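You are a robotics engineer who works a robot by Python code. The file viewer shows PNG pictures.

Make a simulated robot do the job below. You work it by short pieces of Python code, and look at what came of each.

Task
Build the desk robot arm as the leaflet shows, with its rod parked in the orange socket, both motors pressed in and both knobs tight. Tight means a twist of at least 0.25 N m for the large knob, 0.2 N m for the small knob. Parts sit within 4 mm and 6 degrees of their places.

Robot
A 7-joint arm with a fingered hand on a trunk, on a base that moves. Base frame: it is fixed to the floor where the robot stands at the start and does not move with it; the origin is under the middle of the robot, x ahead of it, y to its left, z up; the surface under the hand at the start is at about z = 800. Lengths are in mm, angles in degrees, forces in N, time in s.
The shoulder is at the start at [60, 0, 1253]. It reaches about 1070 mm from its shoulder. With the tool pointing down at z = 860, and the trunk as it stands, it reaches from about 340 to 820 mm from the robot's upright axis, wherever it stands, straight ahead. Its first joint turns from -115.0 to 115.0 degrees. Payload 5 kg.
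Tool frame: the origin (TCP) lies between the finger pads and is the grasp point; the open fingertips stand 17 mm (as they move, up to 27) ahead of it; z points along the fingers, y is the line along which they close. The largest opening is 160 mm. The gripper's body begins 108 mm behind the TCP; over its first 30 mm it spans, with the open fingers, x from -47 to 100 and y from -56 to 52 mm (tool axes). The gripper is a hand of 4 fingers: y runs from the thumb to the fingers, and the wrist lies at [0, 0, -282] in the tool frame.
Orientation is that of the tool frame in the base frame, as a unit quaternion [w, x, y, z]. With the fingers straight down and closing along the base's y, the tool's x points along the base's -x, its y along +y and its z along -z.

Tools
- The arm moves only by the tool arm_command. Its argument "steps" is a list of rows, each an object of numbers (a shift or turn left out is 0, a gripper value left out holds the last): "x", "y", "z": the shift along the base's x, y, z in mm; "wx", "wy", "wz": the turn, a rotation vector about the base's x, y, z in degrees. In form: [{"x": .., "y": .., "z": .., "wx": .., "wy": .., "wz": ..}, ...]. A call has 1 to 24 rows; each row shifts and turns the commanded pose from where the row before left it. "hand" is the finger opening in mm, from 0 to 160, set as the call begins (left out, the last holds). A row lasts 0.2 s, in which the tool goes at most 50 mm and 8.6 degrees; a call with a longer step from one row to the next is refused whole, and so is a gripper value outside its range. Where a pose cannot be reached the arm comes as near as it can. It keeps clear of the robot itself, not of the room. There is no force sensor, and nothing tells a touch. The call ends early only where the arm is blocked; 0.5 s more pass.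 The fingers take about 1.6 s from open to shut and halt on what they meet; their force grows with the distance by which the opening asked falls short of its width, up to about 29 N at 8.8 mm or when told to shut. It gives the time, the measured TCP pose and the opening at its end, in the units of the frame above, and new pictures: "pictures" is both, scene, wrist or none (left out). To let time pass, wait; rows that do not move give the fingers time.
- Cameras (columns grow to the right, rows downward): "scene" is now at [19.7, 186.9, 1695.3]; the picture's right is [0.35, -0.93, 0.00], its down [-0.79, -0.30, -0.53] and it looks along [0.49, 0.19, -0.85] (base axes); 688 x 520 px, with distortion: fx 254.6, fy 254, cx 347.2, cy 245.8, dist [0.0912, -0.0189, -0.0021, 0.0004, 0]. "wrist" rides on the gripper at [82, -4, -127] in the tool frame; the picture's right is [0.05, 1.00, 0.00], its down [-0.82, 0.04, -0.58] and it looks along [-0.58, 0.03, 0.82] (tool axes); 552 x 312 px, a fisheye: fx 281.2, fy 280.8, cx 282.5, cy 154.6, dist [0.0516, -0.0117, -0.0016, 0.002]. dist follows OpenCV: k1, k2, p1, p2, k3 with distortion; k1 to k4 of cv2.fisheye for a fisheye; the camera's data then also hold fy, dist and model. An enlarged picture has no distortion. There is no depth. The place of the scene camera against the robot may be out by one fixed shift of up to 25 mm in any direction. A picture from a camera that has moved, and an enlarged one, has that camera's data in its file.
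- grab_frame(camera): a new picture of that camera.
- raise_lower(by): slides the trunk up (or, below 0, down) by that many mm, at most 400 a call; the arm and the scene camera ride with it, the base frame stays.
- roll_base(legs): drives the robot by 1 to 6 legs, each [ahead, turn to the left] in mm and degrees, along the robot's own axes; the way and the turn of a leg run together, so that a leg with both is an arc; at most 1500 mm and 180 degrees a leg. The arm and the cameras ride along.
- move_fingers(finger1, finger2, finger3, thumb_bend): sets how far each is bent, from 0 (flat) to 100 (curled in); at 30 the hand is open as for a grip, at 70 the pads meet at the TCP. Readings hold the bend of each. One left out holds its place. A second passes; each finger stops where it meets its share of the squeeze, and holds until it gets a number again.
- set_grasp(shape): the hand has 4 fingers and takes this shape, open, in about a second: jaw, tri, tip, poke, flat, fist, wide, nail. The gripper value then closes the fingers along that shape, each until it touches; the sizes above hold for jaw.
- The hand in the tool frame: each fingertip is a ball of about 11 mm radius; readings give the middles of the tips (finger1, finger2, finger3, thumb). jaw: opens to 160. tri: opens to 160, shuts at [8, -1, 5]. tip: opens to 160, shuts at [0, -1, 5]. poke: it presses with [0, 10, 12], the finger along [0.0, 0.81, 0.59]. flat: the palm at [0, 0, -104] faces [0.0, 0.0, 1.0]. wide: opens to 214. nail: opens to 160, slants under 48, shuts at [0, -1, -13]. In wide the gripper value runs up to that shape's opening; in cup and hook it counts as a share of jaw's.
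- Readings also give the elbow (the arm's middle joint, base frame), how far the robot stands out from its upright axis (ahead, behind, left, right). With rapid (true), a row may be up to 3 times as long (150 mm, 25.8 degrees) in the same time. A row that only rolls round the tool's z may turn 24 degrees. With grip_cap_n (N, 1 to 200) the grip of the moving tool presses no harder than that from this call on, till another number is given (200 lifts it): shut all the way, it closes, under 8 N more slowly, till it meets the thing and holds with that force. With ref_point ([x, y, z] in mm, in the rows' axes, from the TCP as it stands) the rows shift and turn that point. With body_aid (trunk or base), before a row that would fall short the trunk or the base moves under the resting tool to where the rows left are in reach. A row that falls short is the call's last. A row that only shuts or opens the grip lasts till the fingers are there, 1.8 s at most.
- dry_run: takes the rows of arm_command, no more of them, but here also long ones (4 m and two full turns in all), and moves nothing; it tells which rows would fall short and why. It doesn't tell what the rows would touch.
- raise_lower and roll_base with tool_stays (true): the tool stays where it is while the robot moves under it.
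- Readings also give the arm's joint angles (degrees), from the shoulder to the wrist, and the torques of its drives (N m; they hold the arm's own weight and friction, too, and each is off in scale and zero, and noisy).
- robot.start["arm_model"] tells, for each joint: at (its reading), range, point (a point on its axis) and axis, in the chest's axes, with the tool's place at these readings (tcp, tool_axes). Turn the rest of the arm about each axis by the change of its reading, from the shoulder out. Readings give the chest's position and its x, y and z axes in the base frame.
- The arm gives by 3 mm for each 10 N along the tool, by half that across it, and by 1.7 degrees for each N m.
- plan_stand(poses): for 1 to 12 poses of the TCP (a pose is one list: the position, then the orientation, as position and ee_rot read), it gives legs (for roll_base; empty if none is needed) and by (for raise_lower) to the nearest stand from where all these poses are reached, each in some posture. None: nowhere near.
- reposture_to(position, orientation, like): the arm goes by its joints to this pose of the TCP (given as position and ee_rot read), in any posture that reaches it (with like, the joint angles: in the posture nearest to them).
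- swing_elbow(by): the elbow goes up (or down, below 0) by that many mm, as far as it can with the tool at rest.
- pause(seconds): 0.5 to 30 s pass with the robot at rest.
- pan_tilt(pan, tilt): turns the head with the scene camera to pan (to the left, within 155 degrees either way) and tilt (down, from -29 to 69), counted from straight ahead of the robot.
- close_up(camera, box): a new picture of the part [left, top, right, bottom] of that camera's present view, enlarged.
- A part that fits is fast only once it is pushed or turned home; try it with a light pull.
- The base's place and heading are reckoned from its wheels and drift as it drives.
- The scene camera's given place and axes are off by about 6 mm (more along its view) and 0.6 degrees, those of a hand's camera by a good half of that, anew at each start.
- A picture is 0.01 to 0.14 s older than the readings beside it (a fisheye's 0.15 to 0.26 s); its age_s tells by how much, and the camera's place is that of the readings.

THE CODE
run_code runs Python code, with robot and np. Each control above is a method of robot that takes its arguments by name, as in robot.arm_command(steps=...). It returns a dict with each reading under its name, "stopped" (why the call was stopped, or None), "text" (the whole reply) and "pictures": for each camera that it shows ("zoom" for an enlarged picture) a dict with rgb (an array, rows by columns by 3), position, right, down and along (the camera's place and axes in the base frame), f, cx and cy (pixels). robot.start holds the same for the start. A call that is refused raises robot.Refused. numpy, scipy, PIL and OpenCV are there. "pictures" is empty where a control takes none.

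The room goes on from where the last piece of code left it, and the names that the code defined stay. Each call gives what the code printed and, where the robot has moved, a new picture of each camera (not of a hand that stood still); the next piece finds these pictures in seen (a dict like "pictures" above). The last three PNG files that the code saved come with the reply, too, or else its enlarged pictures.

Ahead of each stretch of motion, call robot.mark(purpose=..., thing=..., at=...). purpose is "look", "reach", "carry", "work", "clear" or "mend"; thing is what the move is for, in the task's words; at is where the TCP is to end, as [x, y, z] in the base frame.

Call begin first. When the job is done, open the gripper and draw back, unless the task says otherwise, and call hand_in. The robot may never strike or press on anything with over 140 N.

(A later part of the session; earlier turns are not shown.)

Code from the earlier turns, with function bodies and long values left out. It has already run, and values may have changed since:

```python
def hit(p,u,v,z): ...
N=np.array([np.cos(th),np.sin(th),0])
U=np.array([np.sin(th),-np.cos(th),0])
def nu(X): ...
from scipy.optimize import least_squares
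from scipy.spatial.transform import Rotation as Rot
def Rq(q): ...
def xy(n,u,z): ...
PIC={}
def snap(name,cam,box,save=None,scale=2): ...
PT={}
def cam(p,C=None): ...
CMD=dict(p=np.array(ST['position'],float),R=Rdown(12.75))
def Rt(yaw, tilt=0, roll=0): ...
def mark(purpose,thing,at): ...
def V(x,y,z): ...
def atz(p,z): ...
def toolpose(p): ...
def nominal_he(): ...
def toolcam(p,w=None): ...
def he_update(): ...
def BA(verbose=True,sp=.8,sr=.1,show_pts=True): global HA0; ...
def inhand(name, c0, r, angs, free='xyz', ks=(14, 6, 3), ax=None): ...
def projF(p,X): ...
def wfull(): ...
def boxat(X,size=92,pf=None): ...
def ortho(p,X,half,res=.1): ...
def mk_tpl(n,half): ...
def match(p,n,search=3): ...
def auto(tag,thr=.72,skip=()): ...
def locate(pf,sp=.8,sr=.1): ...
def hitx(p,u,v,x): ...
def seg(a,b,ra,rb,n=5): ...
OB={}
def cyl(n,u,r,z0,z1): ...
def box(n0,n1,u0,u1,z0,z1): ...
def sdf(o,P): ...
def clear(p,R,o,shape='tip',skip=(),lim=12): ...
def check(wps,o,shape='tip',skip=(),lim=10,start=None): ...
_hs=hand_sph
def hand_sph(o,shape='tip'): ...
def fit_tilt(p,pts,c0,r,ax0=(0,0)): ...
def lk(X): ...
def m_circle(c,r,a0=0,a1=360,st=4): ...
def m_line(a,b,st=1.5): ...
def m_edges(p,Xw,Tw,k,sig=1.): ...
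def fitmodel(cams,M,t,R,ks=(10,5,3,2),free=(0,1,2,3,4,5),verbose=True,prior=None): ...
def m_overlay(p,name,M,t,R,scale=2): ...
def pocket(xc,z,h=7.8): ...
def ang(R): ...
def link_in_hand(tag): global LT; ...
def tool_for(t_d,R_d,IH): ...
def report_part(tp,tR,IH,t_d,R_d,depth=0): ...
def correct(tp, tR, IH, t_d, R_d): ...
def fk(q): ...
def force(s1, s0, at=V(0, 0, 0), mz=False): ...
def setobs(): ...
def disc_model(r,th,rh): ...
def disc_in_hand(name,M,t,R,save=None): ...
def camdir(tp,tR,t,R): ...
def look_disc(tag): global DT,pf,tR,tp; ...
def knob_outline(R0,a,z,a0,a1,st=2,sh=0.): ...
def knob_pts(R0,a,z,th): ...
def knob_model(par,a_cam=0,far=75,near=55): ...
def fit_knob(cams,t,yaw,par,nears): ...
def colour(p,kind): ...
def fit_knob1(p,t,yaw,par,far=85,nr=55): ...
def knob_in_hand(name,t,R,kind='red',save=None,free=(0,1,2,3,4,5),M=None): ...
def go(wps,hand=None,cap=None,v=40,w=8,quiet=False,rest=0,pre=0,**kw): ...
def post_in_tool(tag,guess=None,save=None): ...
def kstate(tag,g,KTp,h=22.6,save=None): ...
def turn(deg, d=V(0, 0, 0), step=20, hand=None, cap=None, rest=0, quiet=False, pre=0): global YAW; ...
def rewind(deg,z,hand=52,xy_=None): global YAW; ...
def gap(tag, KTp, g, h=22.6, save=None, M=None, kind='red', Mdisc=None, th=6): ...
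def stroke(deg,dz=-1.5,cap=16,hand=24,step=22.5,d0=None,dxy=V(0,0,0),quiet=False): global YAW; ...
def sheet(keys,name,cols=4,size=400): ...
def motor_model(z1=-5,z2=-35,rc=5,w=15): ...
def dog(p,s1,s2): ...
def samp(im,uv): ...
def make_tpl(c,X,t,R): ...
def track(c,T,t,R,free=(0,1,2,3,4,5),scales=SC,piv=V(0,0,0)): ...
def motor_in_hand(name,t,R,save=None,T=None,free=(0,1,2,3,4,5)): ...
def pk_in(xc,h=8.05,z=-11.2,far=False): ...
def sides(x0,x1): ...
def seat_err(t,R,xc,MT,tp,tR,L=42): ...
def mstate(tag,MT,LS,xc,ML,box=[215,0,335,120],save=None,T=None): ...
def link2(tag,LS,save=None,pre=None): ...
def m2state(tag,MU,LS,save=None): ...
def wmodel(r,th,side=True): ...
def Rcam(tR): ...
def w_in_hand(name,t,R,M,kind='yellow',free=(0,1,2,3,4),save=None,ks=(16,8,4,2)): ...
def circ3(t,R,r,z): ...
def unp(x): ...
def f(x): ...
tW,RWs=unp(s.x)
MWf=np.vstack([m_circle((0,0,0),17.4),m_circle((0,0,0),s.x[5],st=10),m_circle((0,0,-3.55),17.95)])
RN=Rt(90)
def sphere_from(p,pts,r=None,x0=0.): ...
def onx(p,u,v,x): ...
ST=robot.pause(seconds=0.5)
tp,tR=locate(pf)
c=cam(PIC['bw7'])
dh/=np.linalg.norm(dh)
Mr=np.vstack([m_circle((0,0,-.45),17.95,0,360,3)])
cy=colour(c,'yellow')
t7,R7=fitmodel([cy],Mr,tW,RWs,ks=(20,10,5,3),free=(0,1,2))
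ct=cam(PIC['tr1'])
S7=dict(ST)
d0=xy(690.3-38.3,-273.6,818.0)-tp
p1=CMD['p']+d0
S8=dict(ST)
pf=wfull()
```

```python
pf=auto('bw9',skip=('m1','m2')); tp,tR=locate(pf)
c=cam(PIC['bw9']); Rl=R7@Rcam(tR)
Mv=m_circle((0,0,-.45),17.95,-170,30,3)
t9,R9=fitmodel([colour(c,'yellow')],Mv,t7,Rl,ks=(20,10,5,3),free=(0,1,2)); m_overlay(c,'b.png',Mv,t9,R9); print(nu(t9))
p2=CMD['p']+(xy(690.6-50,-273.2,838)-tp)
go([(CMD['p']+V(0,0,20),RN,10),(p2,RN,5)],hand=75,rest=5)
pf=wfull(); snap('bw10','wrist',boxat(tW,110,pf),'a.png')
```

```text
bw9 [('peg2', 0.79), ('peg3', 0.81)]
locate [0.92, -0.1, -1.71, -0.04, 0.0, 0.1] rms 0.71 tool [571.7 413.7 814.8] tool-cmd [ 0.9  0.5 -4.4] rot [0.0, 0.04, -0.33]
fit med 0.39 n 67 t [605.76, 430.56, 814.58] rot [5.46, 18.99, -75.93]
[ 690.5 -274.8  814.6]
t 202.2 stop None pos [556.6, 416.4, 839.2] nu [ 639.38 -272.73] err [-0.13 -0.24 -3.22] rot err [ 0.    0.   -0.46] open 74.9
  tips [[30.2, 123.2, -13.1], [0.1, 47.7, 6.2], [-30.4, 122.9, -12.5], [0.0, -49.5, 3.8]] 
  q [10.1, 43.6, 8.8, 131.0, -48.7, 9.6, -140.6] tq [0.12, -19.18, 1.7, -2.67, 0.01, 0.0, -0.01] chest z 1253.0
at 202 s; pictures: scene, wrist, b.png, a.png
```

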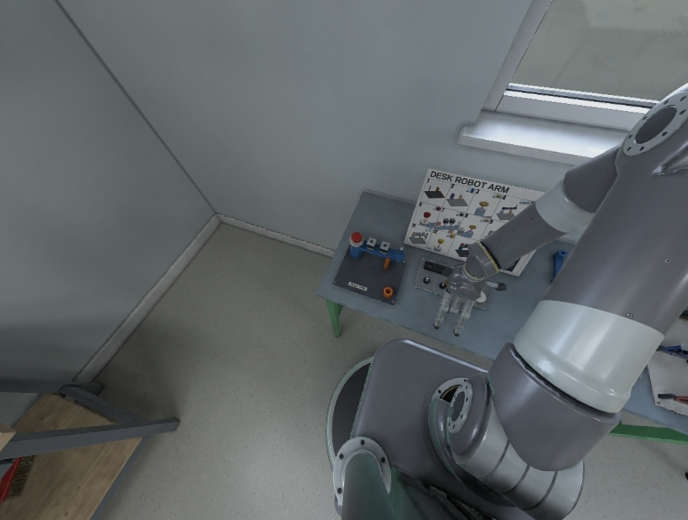

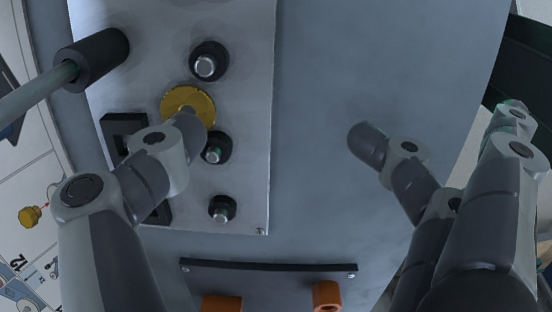

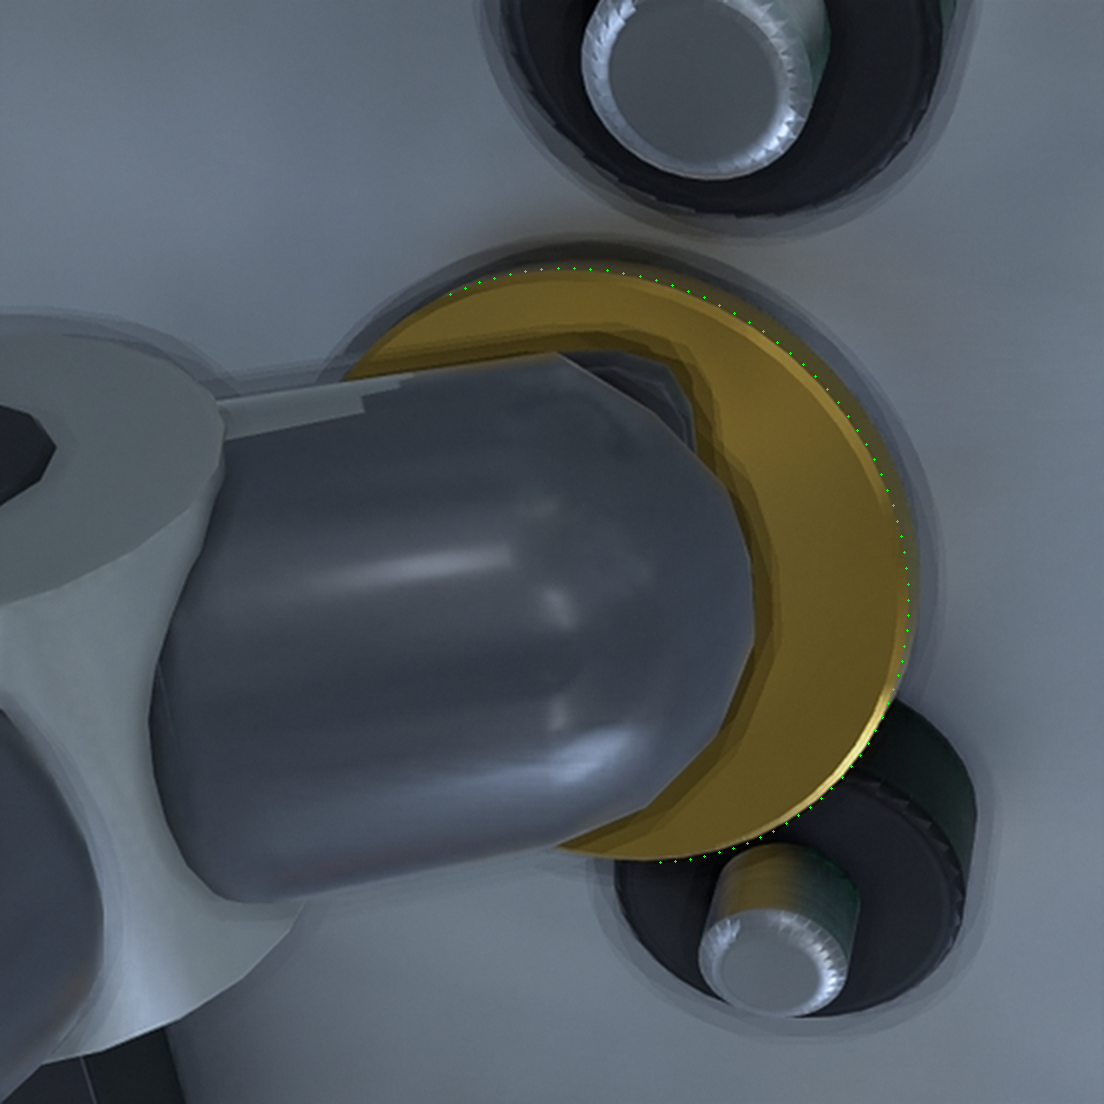

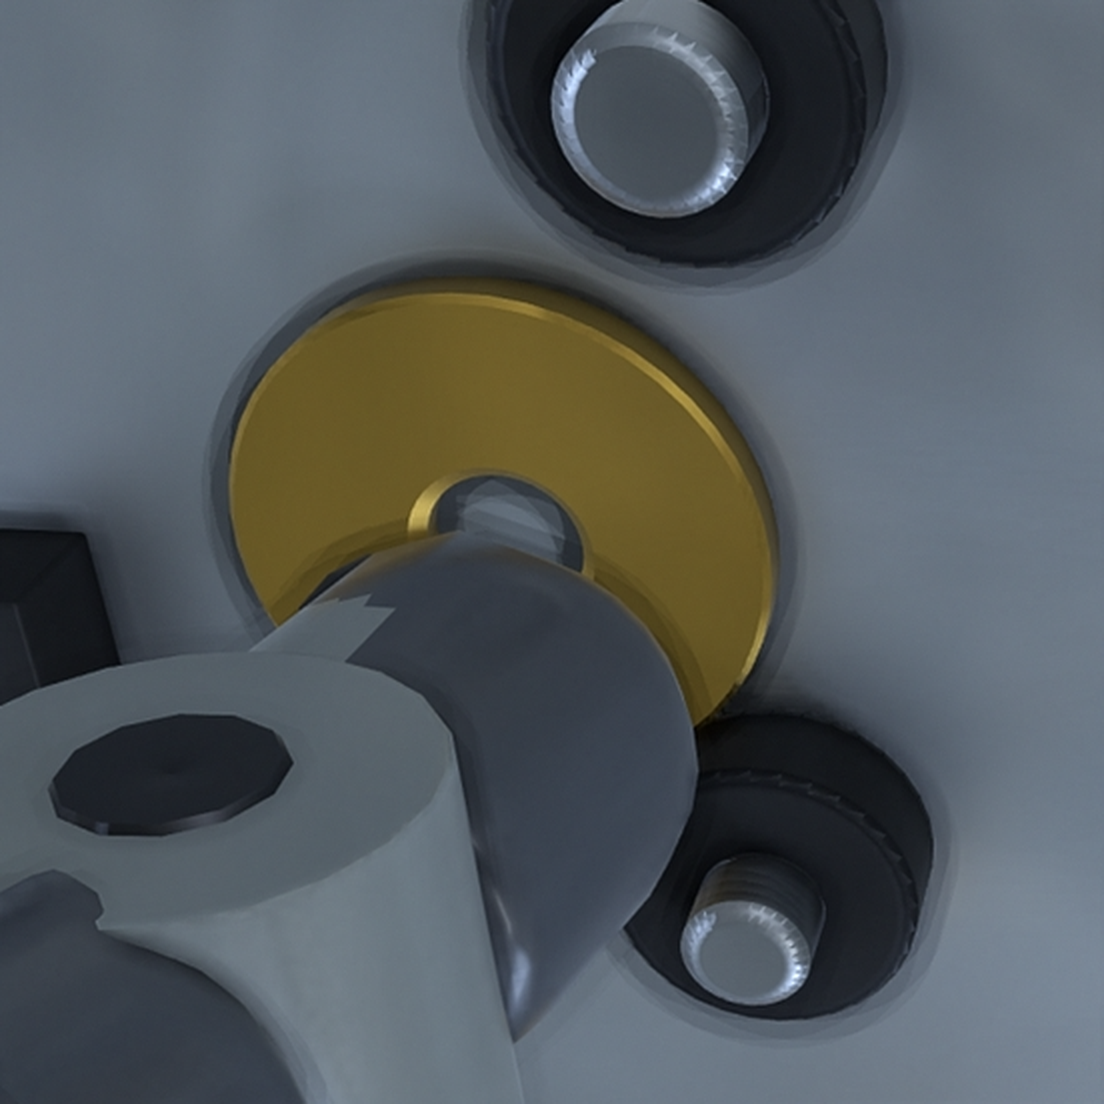

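```python
pf=auto('bw10',skip=('m1','m2')); tp,tR=locate(pf)
c=cam(PIC['bw10'])
sil=np.array([(230,480),(238,555),(270,618),(240,420)]); inn=np.array([(400,312),(470,305),(560,328),(650,380),(715,452),(758,560)]); hol=np.array([(407,530),(425,485),(480,468),(540,483),(585,530),(594,570)])
bot=np.array([(470,277),(570,297),(680,365),(745,450),(778,560)])
t0=hit(c,250,270,811)
s=least_squares(lambda x:f(np.r_[x,6.12]),np.r_[t0,0,0],loss='soft_l1'); tW,RWs=unp(np.r_[s.x,6.12]); print(s.fun.round(1))
m_overlay(c,'a.png',MWf,tW,RWs)
nrm=RWs[:,2]; print('top centre',nu(tW),'tilt',np.degrees(np.arccos(nrm[2])),'downhill (n,u)',nrm@N,nrm@U, nu(tp))
print(nu(PT['peg2']),nu(PT['peg3']))
```

```text
bw10 [('peg2', 0.91), ('peg3', 0.82)]
locate [-0.5, -1.22, -1.0, -0.04, 0.01, 0.11] rms 0.97 tool [558.1 417.2 839.1] tool-cmd [ 1.4  0.6 -3.3] rot [0.02, 0.04, -0.34]
[0.9 2.2 0.6 0.7 3.4 1.6 0.2 1.  1.2 0.6 0.7 3.7 0.7 2.2 2.2 2.2 0.8 0.4
 1.3 3.2 0.3]
top centre [ 697.7 -273.5  809.7] tilt 0.3075223813829286 downhill (n,u) 0.005366937544079993 -5.812697742896948e-05 [ 641.1 -273.2  839.1]
[ 681.1 -297.7  821.9] [ 680.  -239.7  823. ]
at 202 s; pictures: a.png
```

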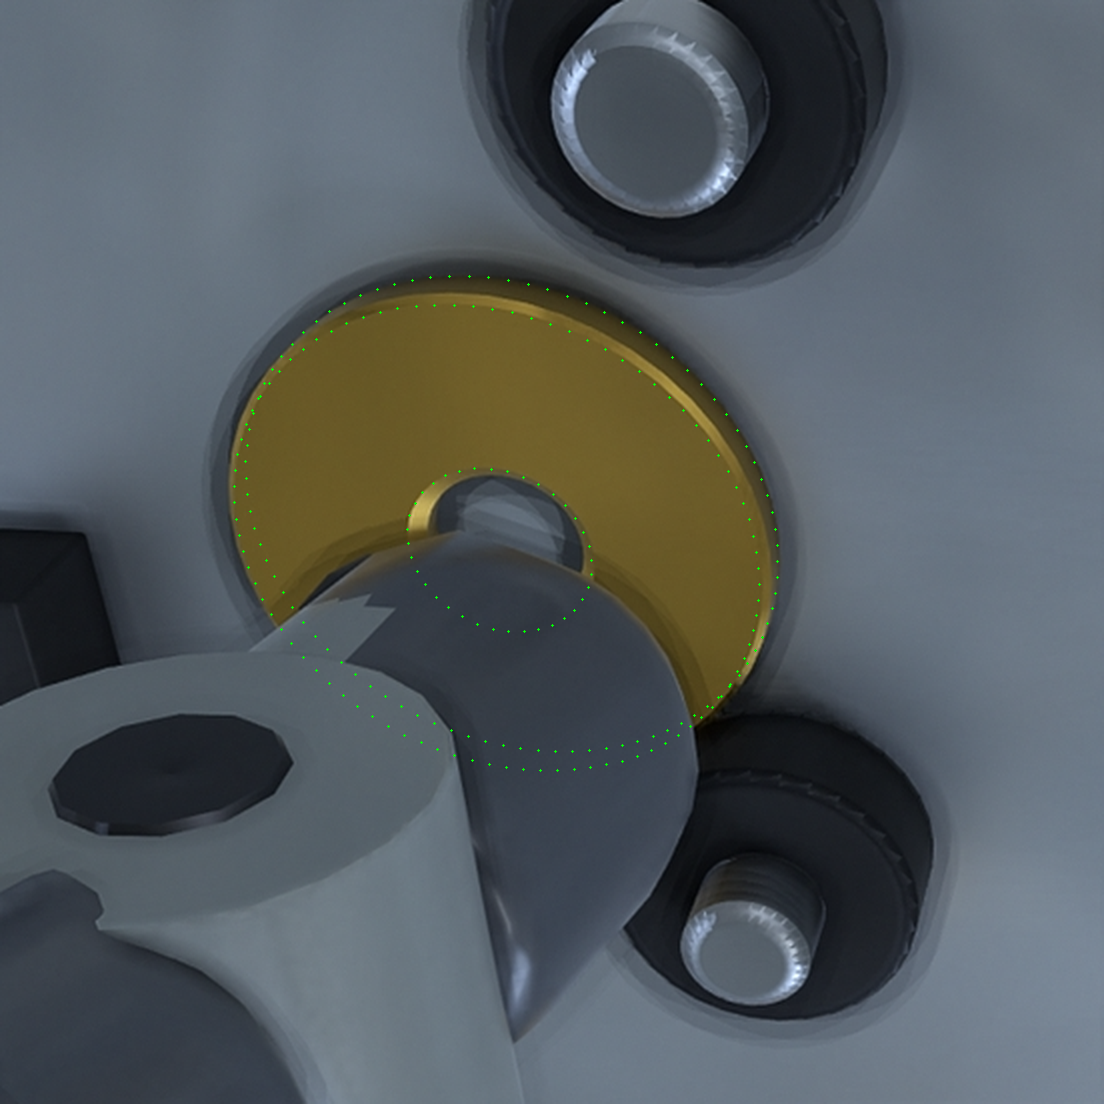

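```python
S9=dict(ST)
p3=CMD['p']+(xy(697.4-49.7,-273.3,823.6)-tp)
go([(p3+V(0,0,6),RN,6),(p3,RN,3)],rest=1)
print(force(ST,S9)[0].round(1))
S10=dict(ST)
go([(p3+U*4.6-N*6,RN,3.5)],rest=2)
print(force(ST,S10)[0].round(1))
pf=wfull(); snap('bw11','wrist',boxat(tW,110,pf),'a.png')
```

```text
t 203.3 stop None pos [563.3, 417.6, 826.2] nu [ 646.18 -272.31] err [ 0.16 -0.74 -0.73] rot err [ 0.04 -0.32 -0.46] open 74.5
  tips [[29.6, 122.0, -12.8], [0.1, 47.7, 6.2], [-30.4, 122.9, -12.5], [0.0, -49.5, 3.8]] 
  q [8.2, 45.8, 6.9, 129.5, -48.9, 7.7, -139.0] tq [-0.99, -18.13, 1.9, -2.06, 0.1, -0.14, -0.1] chest z 1253.2
[ 0.7 -1.   2.4]
t 204.4 stop None pos [560.2, 413.4, 824.2] nu [ 642.17 -268.96] err [ 1.8   0.95 -2.73] rot err [ 0.35 -0.86 -0.46] open 76.4
  tips [[29.6, 122.0, -12.8], [0.1, 47.7, 6.2], [-30.4, 122.9, -12.5], [-0.9, -51.8, 3.6]] 
  q [7.6, 45.5, 5.4, 130.5, -49.1, 5.6, -138.4] tq [0.14, -16.16, 0.29, -1.23, 0.15, 0.54, 0.13] chest z 1253.1
[0.5 2.9 4.3]
at 204 s; pictures: scene, wrist, a.png
```

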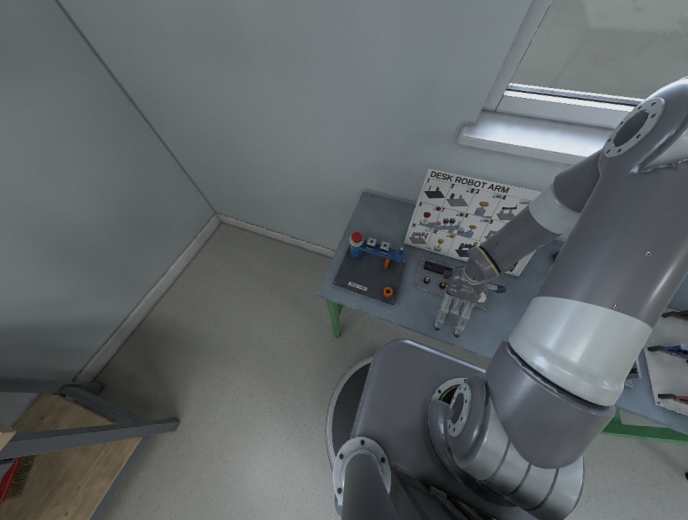

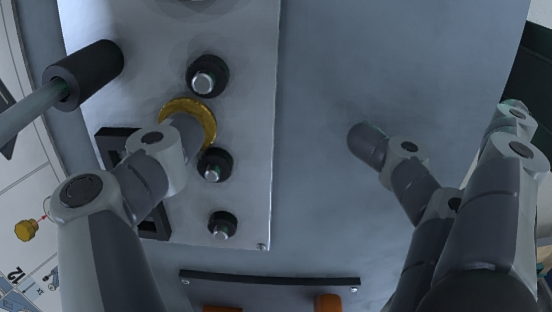

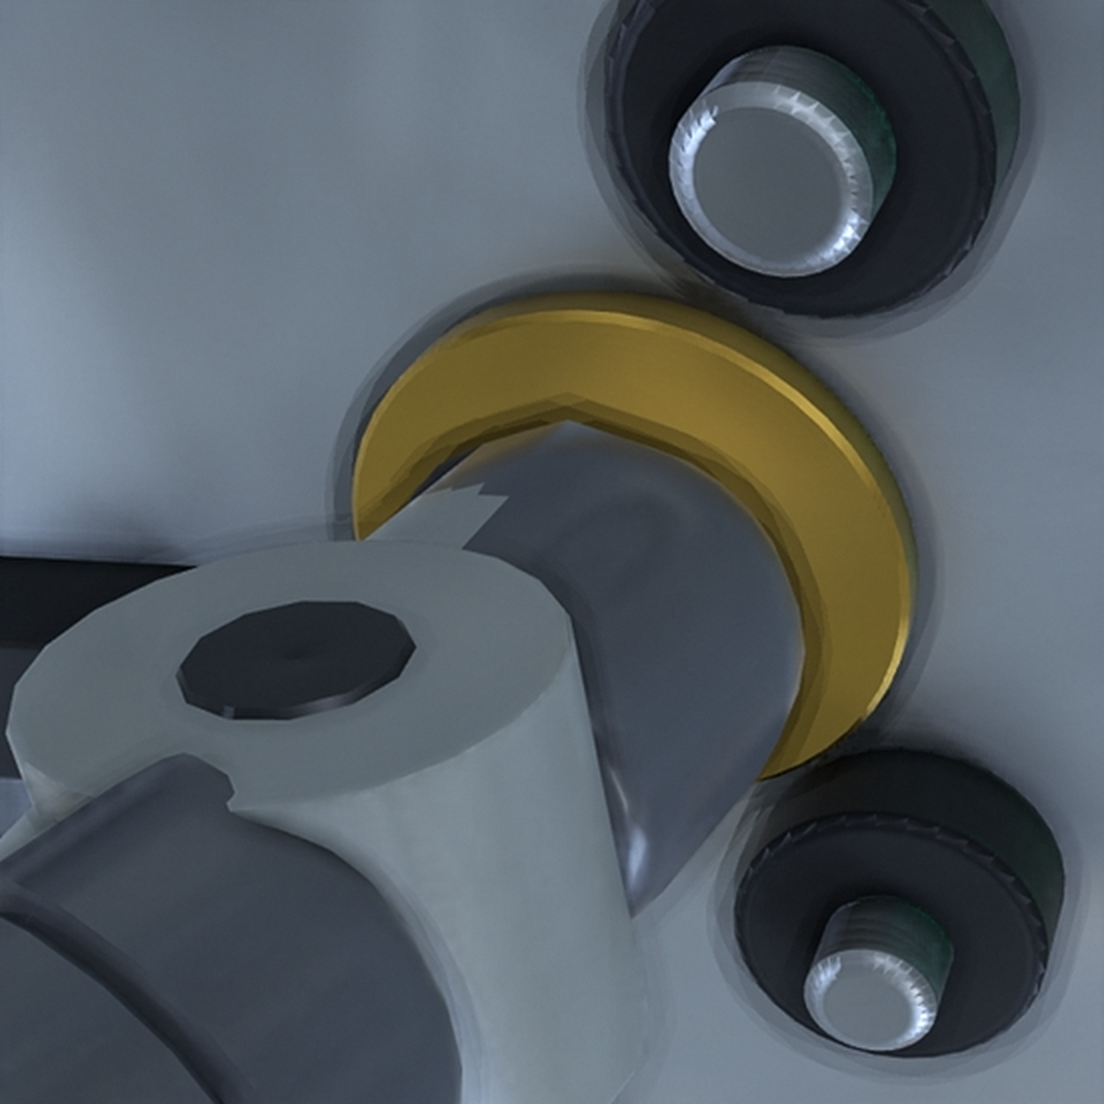

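```python
def flatw(tag,g,save='a.png',skip=('m1','m2')):
    pf=auto(tag,skip=skip); tp,tR=locate(pf)
    snap(tag,'wrist',boxat(g,110,pf)); c=cam(PIC[tag]); a=np.arctan2(*(c['position']-g)[[1,0]]); Rz=Rot.from_euler('z',a).as_matrix()
    M=np.vstack([m_circle((0,0,-3.55),17.95,-60,61,3),m_circle((0,0,-.6),17.95,-125,-95,3),m_circle((0,0,-.6),17.95,95,105,3)])
    t,R=fitmodel([colour(c,'yellow')],M,atz(g,810.2),Rz,ks=(30,15,6,3),free=(0,1),verbose=False)
    if save: m_overlay(c,save,M,t,R)
    print('washer',nu(t).round(1),'in tool',(tR.T@(t-tp)).round(1),'to pegs',[round(float(np.linalg.norm((t-PT[k])[:2])),1) for k in('peg2','peg3')]); return t,tp,tR
tW,tp,tR=flatw('bw11',xy(694,-271,810))
```

```text
bw11 [('peg2', 0.87), ('peg3', 0.79)]
locate [1.54, -0.31, -0.82, -0.04, -0.0, 0.09] rms 0.71 tool [560.8 413.3 825.8] tool-cmd [ 2.4  0.9 -1.2] rot [0.23, -0.73, -0.18]
washer [ 696.7 -271.6  810.2] in tool [ -3.  -53.7  16.3] to pegs [30.5, 36.0]
at 204 s; pictures: a.png
```

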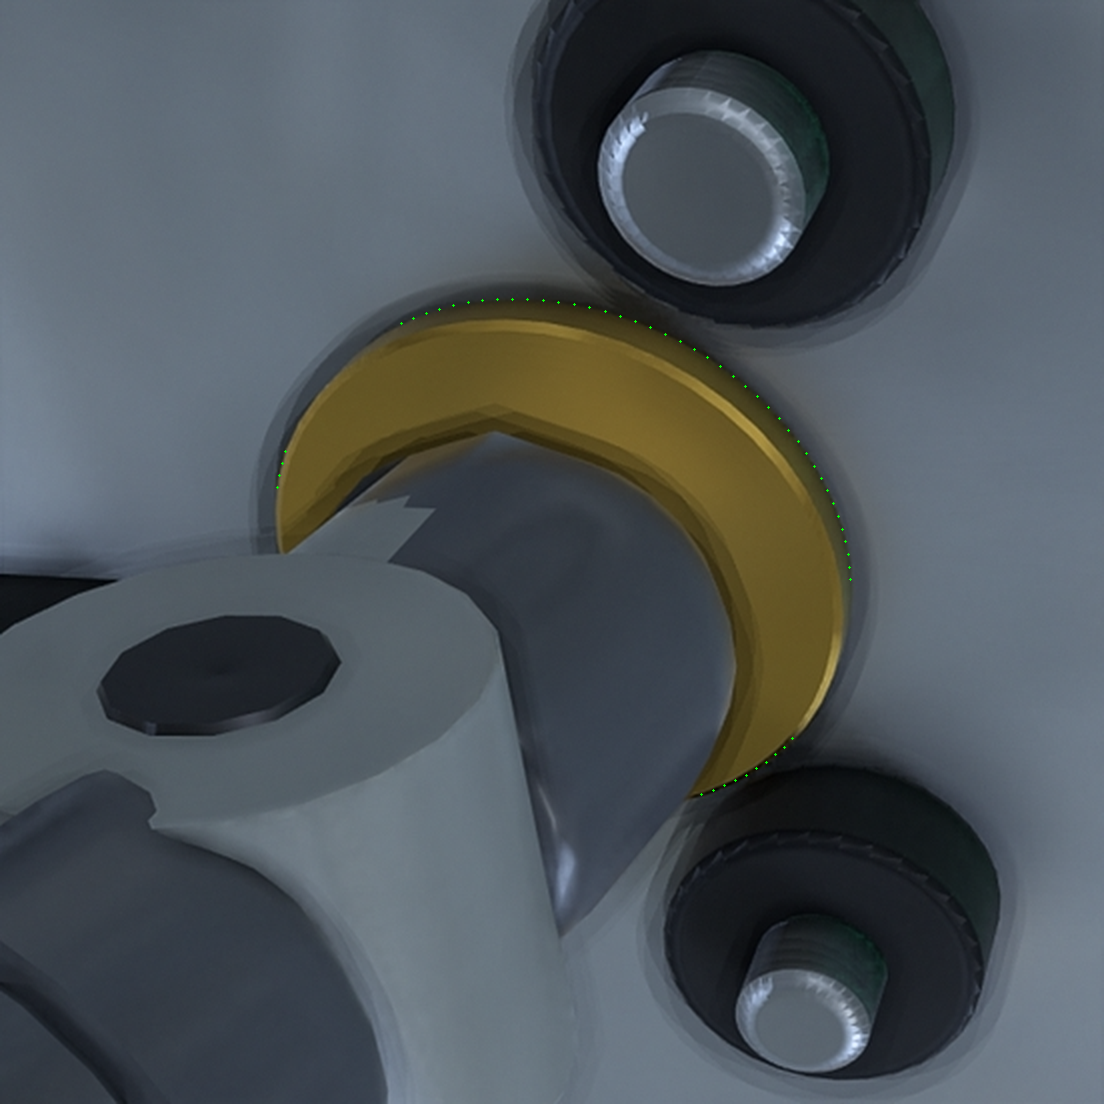

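```python
go([(CMD['p']+V(0,0,1.5)+U*.8,RN,1.7),(CMD['p']+V(0,0,1.5)+U*1.2-N*8,RN,3)],rest=2)
print(force(ST,S9)[0].round(1))
tW,tp,tR=flatw('bw12',xy(690,-269,810))
```

```text
t 205.7 stop None pos [553.3, 410.2, 827.1] nu [ 634.71 -267.49] err [ 2.38  0.81 -1.33] rot err [ 0.2  -0.3  -0.46] open 74.8
  tips [[29.6, 122.0, -12.8], [0.1, 47.7, 6.2], [-30.4, 122.9, -12.5], [0.4, -50.7, 4.3]] 
  q [7.2, 45.2, 4.7, 131.6, -49.2, 5.1, -137.9] tq [0.55, -17.66, 1.36, -1.61, 0.04, 0.39, -0.05] chest z 1253.0
[1.3 0.9 2.4]
bw12 [('peg2', 0.83), ('peg3', 0.78)]
locate [0.53, -0.26, -0.95, -0.06, -0.0, 0.15] rms 1.15 tool [553.4 409.9 826. ] tool-cmd [ 2.5  0.5 -2.4] rot [0.17, -0.39, -0.22]
washer [ 696.  -271.3  810.2] in tool [ -4.4 -61.1  16.3] to pegs [30.3, 35.4]
at 206 s; pictures: scene, wrist, a.png
```

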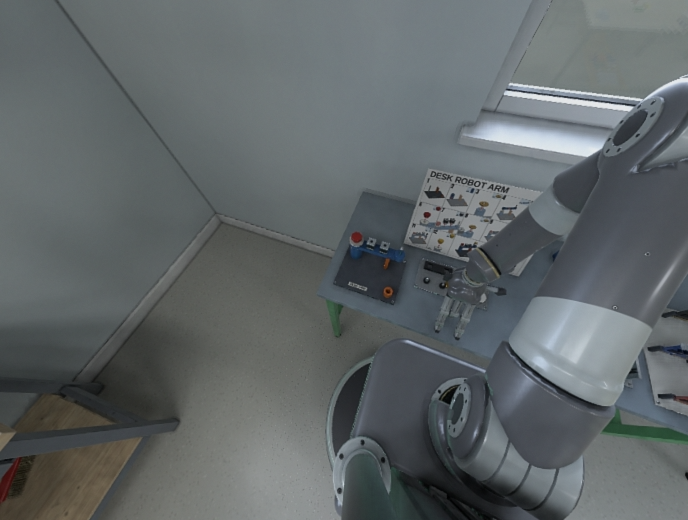

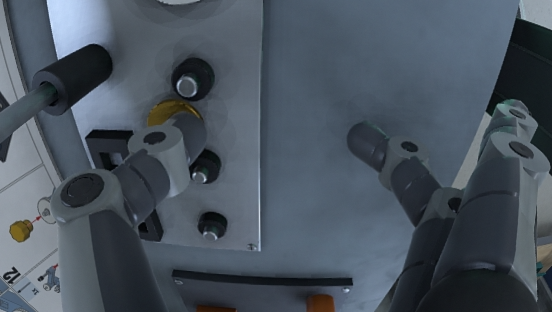

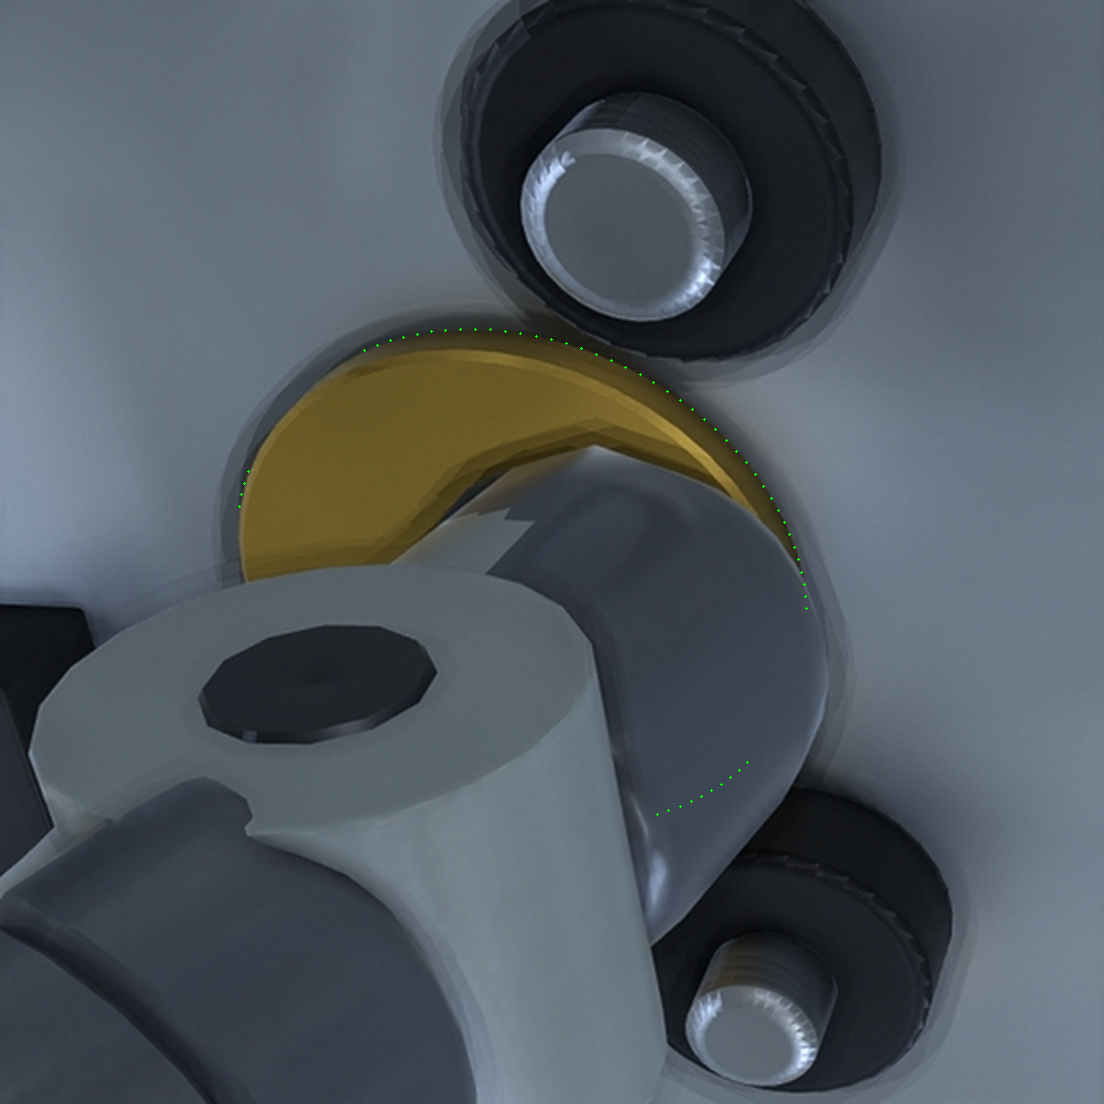

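```python
p=PIC['bw8']
print('thumb ball',sphere_from(p,[(600,512),(680,560),(760,640),(788,750),(770,850),(690,950)]))
for x in (3,5,7,9): print(x,onx(p,730,600,x),onx(p,722,548,x),onx(p,708,523,x),onx(p,665,509,x))
print('pin',onx(p,10,612,14))
def hand_sph(o,shape='tip'):
    if shape!='nail':
        S=_hs(o,shape)
        for nm,x in(('f1',30),('f3',-30)):
            if shape=='tip' or(shape=='tri' and nm=='f3'): S[nm]=np.vstack([S[nm],np.array(seg((x,94,4.5),(x,106,0),11,11,3)+seg((x,94,4.5),(x,92,-17),11,11,3)+seg((x,92,-17),(x,74,-55),11,12,4))])
        return S
    S=_hs(o,'tip'); ty=-(o/2+13); fy=o/2+10
    S['thumb']=np.array(seg((0,ty,-13),(0,ty-21,-25),13,13.5)+seg((0,ty-21,-25),(0,-76,-60),14,15)+seg((0,-76,-60),(0,-40,-105),15,16),float)
    S['f2']=np.array(seg((0,fy,-11.5),(0,fy+23,-25),10.5,11.5)+seg((0,fy+23,-25),(0,72,-58),11.5,12)+seg((0,72,-58),(0,40,-104),12,13),float)
    return S
OB['block']=('b',727,760,-373,-274.8,807,817); OB['brassS']=('c',696,-271.3,18,806.5,810.5)
OB['peg2s']=('c',681.09,-297.74,10,807,816.3); OB['peg3s']=('c',680.03,-239.68,10,807,816.3)
RP=Rt(90,-12); TB=V(0,-35,-13)
for n_,u_ in((725,-260),(720,-260.8),(712,-264),(706,-268),(699,-268.7)):
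    p_=xy(n_,u_,821)-RP@TB; print(n_,nu(p_),clear(p_,RP,44,'nail',('table',),12))
print(clear(xy(673,-268.7,808),RN,42,'nail',('brassS',),14))
```

```text
thumb ball (array([-38.3, -14.4,  12.9]), array([ 0.2, -0.3,  0.1,  0. ,  0.1, -0.1]))
3 [  3.  -29.9  -3.4] [  3.  -31.4   2.1] [  3.  -32.7   4.8] [  3.  -35.4   6.2]
5 [  5.  -29.2  -6.5] [  5.  -30.6  -1.2] [  5.  -31.9   1.4] [  5.  -34.5   2.8]
7 [  7.  -28.4  -9.7] [  7.  -29.8  -4.5] [  7.  -31.1  -2. ] [  7.  -33.6  -0.7]
9 [  9.  -27.7 -12.8] [  9.  -29.   -7.8] [  9.  -30.2  -5.4] [  9.  -32.7  -4.1]
pin [ 14.  -57.6 -24.1]
725 [ 690.  -257.3  808.3] {('thumb', 'tray'): 1.0, ('thumb', 'block'): 2.5, ('thumb', 'holder'): 9.3, ('thumb', 'brassS'): 3.8, ('f2', 'tray'): 2.0, ('f2', 'peg3s'): 9.5, ('body', 'rod'): 3.8, ('body', 'rodhead'): -1.7}
720 [ 685.  -258.1  808.3] {('thumb', 'tray'): 1.0, ('thumb', 'block'): 2.0, ('thumb', 'holder'): 10.1, ('thumb', 'brassS'): 0.3, ('f2', 'tray'): 2.0, ('body', 'rod'): 7.0, ('body', 'rodhead'): 1.5}
712 [ 677.  -261.3  808.3] {('thumb', 'tray'): 1.0, ('thumb', 'block'): 1.2, ('thumb', 'brassS'): -2.5, ('f2', 'tray'): 2.0, ('body', 'rodhead'): 9.0}
706 [ 671.  -265.3  808.3] {('thumb', 'tray'): 1.0, ('thumb', 'block'): 1.3, ('thumb', 'brassS'): -2.5, ('f2', 'tray'): 3.0}
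699 [ 664.  -266.   808.3] {('thumb', 'tray'): 1.0, ('thumb', 'block'): 3.6, ('thumb', 'brassS'): -2.5, ('thumb', 'peg2s'): 11.6, ('f2', 'tray'): 6.9}
{('thumb', 'table'): 6.0, ('thumb', 'tray'): 1.0, ('thumb', 'block'): 1.6, ('f2', 'table'): 7.0, ('f2', 'tray'): 2.2, ('f1', 'table'): -5.0, ('f3', 'table'): -5.0, ('body', 'rod'): 8.0, ('body', 'rodhead'): 2.7}
at 206 s; pictures: none, as the robot has not moved
```

```python
RP=Rt(90,-11); TB=V(0,-38.3,-14.4)
pS=xy(724,-260.3,820.5)-RP@TB
a=np.radians(np.arange(0,360,10)); rod=PT['rod']
Wd=np.vstack([rod+np.stack([10.5*np.cos(a),10.5*np.sin(a),0*a+z],1) for z in(0,-20)]+[np.array([atz(rod,z) for z in np.arange(880,931,3)])])
Xt=(Wd-pS)@RP; print(Xt[:36].mean(0),Xt[36:72].mean(0))
snap('sn2','scene',[425,255,505,335])
ims=[]
for k in ('sn2','sbw5','ZH'):
    p=PIC[k]; c=cam(p); st=p['st']; P=np.array(st['position']); Rr=Rq(st['ee_rot'])
    if k=='ZH': c=p
    M=np.hstack([Xt,0*Xt]); M2=np.vstack([m_line((x,y,z),(x2,y2,z),3) for z in(-108,) for (x,y,x2,y2) in((-47,-56,47,-56),(47,-56,47,52),(47,52,-47,52),(-47,52,-47,-56))])
    m_overlay(c,{'sn2':'a.png','sbw5':'b.png','ZH':'c.png'}[k],np.vstack([M,M2]),P,Rr,scale=2 if k!='sn2' else 2)
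```

```text
[  57.9  -56.1 -136.2] [  54.1  -56.1 -116.5]
at 206 s; pictures: a.png, b.png, c.png
```

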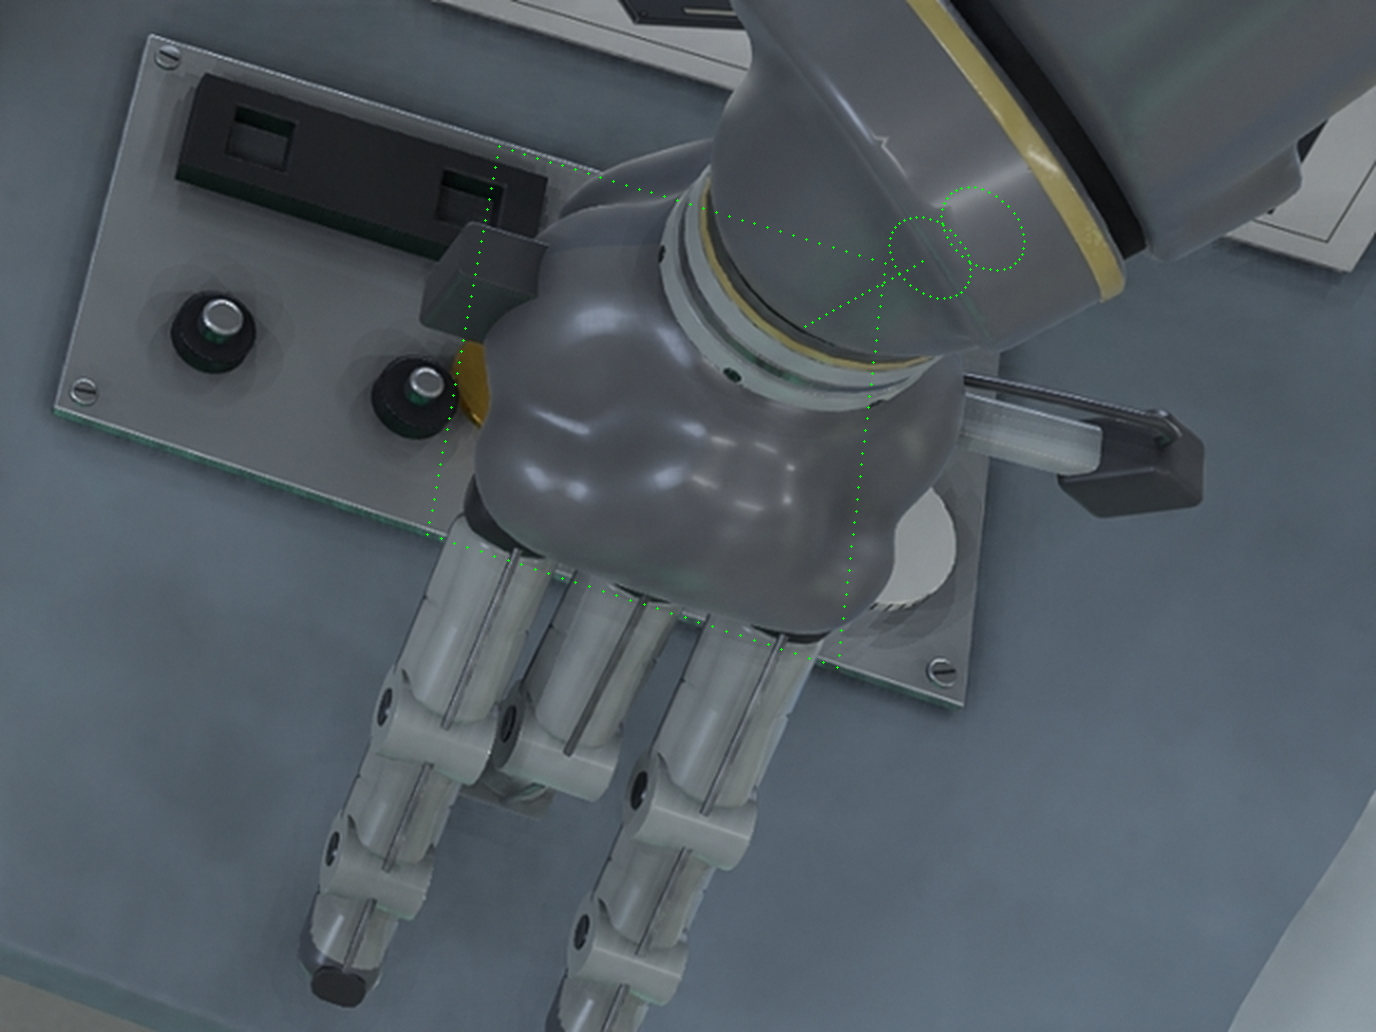

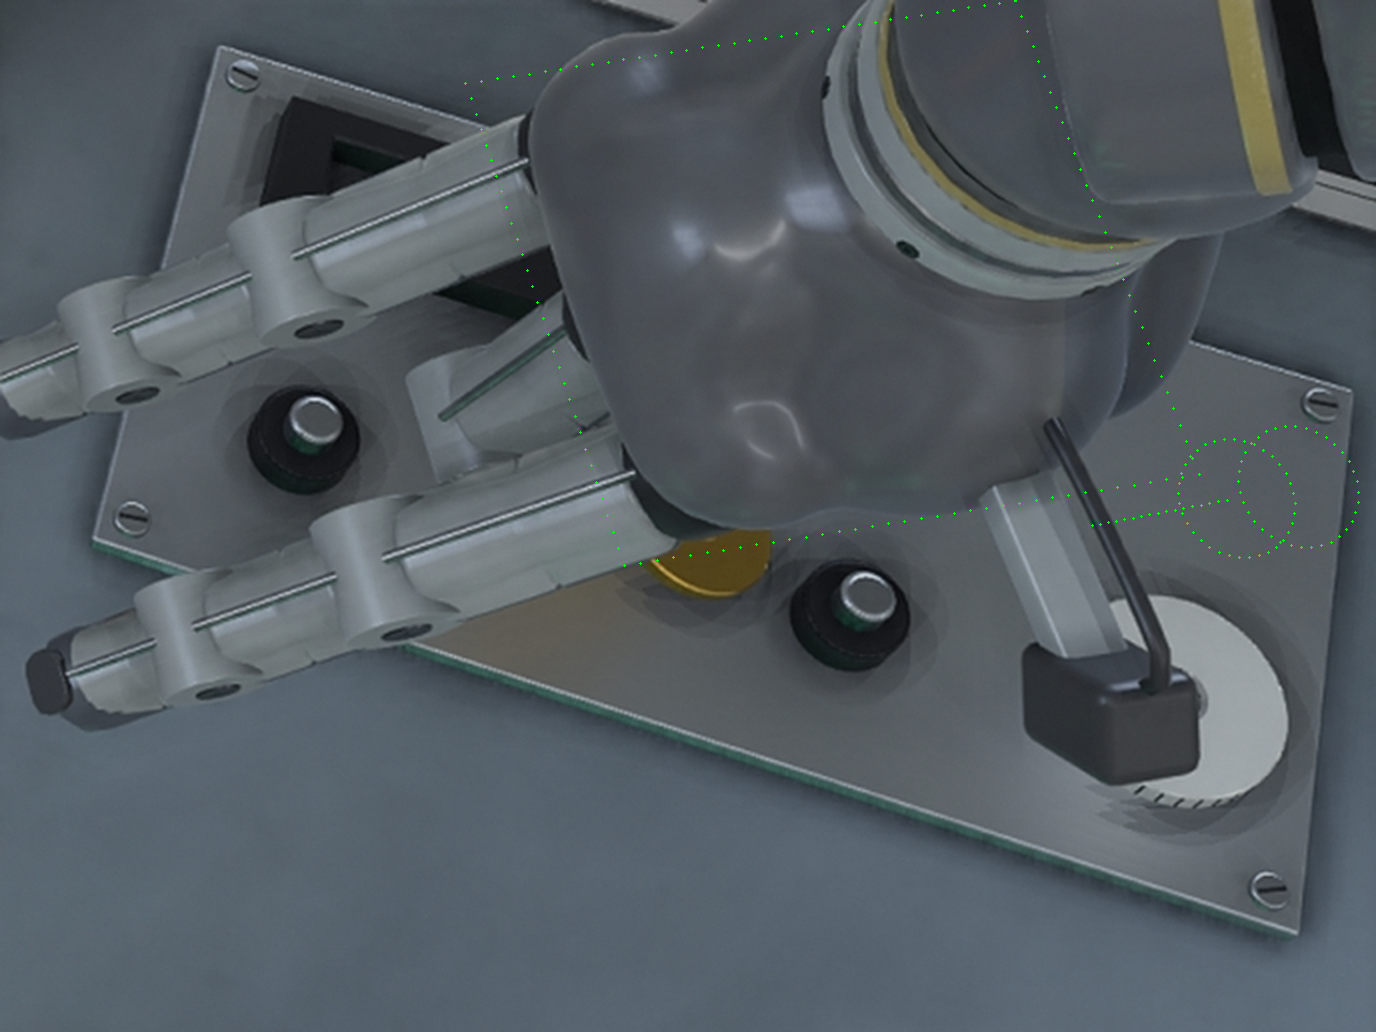

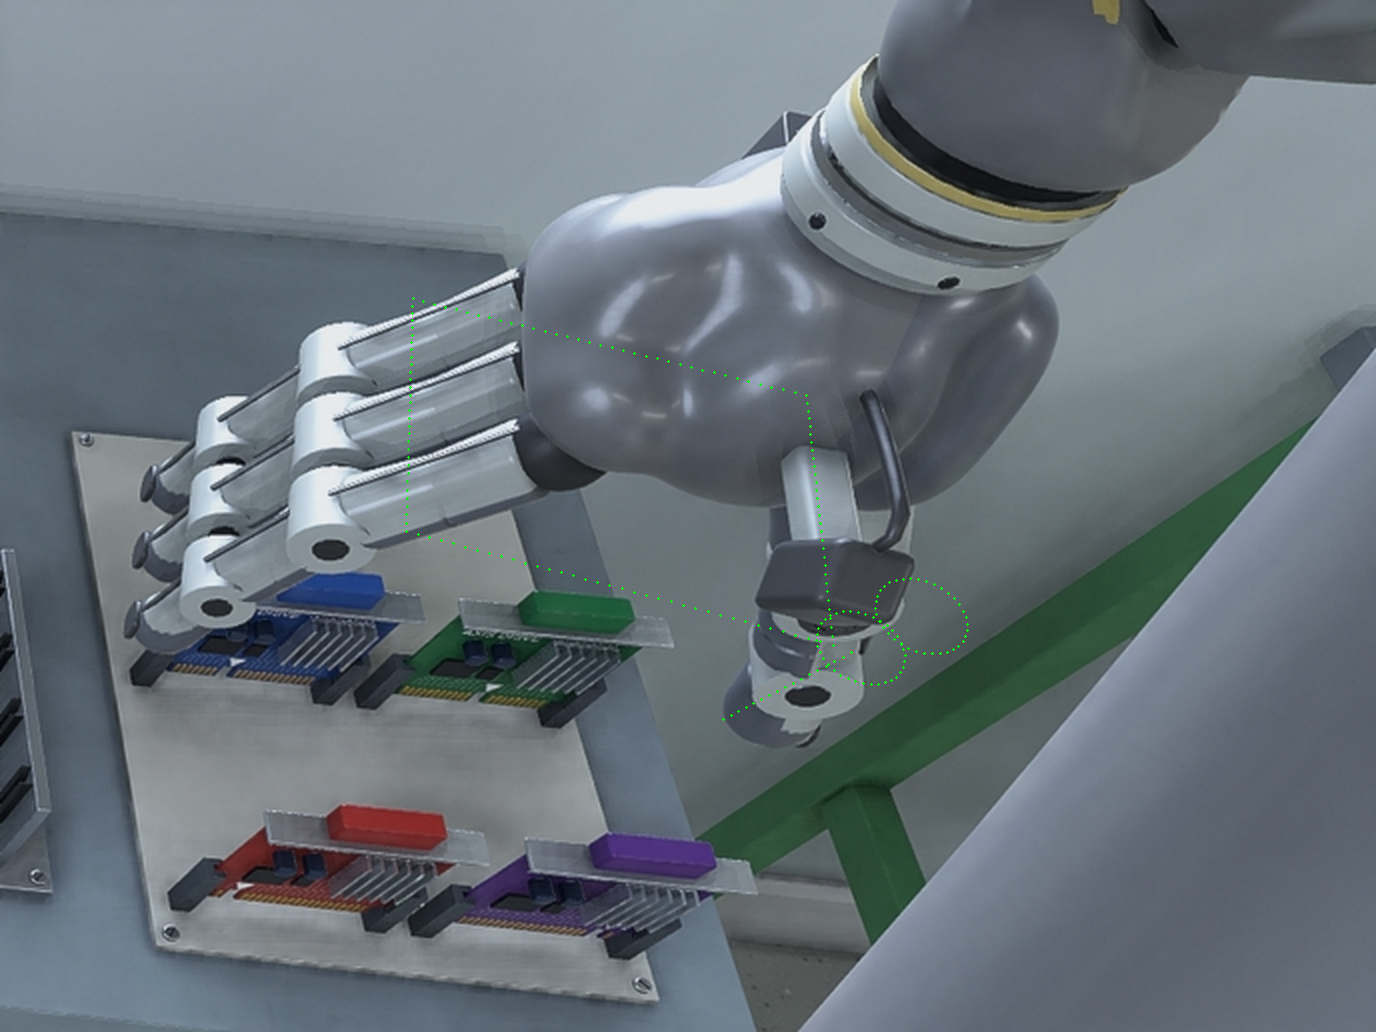

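```python
RP=Rt(90,-8); OFF=V(.8,.6,-3.3)
pS=xy(725,-260.3,820.4)-RP@TB-OFF
mark('mend','small brass washer',pS+OFF)
go([(CMD['p']+V(0,0,17),RN,9),(pS+V(0,0,30)-N*6,RP,9),(pS+V(0,0,10),RP,4)],hand=49,rest=3)
tW,tp,tR=flatw('bw13',tW)
print('thumb ball',nu(tp+tR@TB))
```

```text
t 209.0 stop None pos [605.3, 412.5, 816.4] nu [ 685.77 -257.41] err [ 0.11 -0.48 -3.04] rot err [ 0.17 -0.02 -0.35] open 49.1
  tips [[30.2, 119.9, -11.3], [-0.5, 35.1, -11.7], [-30.1, 125.1, -14.8], [0.2, -37.2, -14.5]] 
  q [-1.0, 49.1, 0.9, 122.0, -47.0, 14.4, -139.8] tq [-0.59, -21.87, 0.47, -2.96, -0.04, 0.08, 0.01] chest z 1253.3
bw13 [('peg2', 0.88), ('peg3', 0.82)]
locate [0.22, -0.47, -0.58, -0.01, -0.0, -0.04] rms 0.26 tool [605.5 412.9 815. ] tool-cmd [ 0.3 -0.1 -4.4] rot [0.11, 0.09, -0.45]
washer [ 695.1 -271.1  810.2] in tool [-13.9  -8.9   2.9] to pegs [30.1, 34.8]
thumb ball [ 724.4 -259.4  829.2]
at 209 s; pictures: scene, wrist, a.png
```

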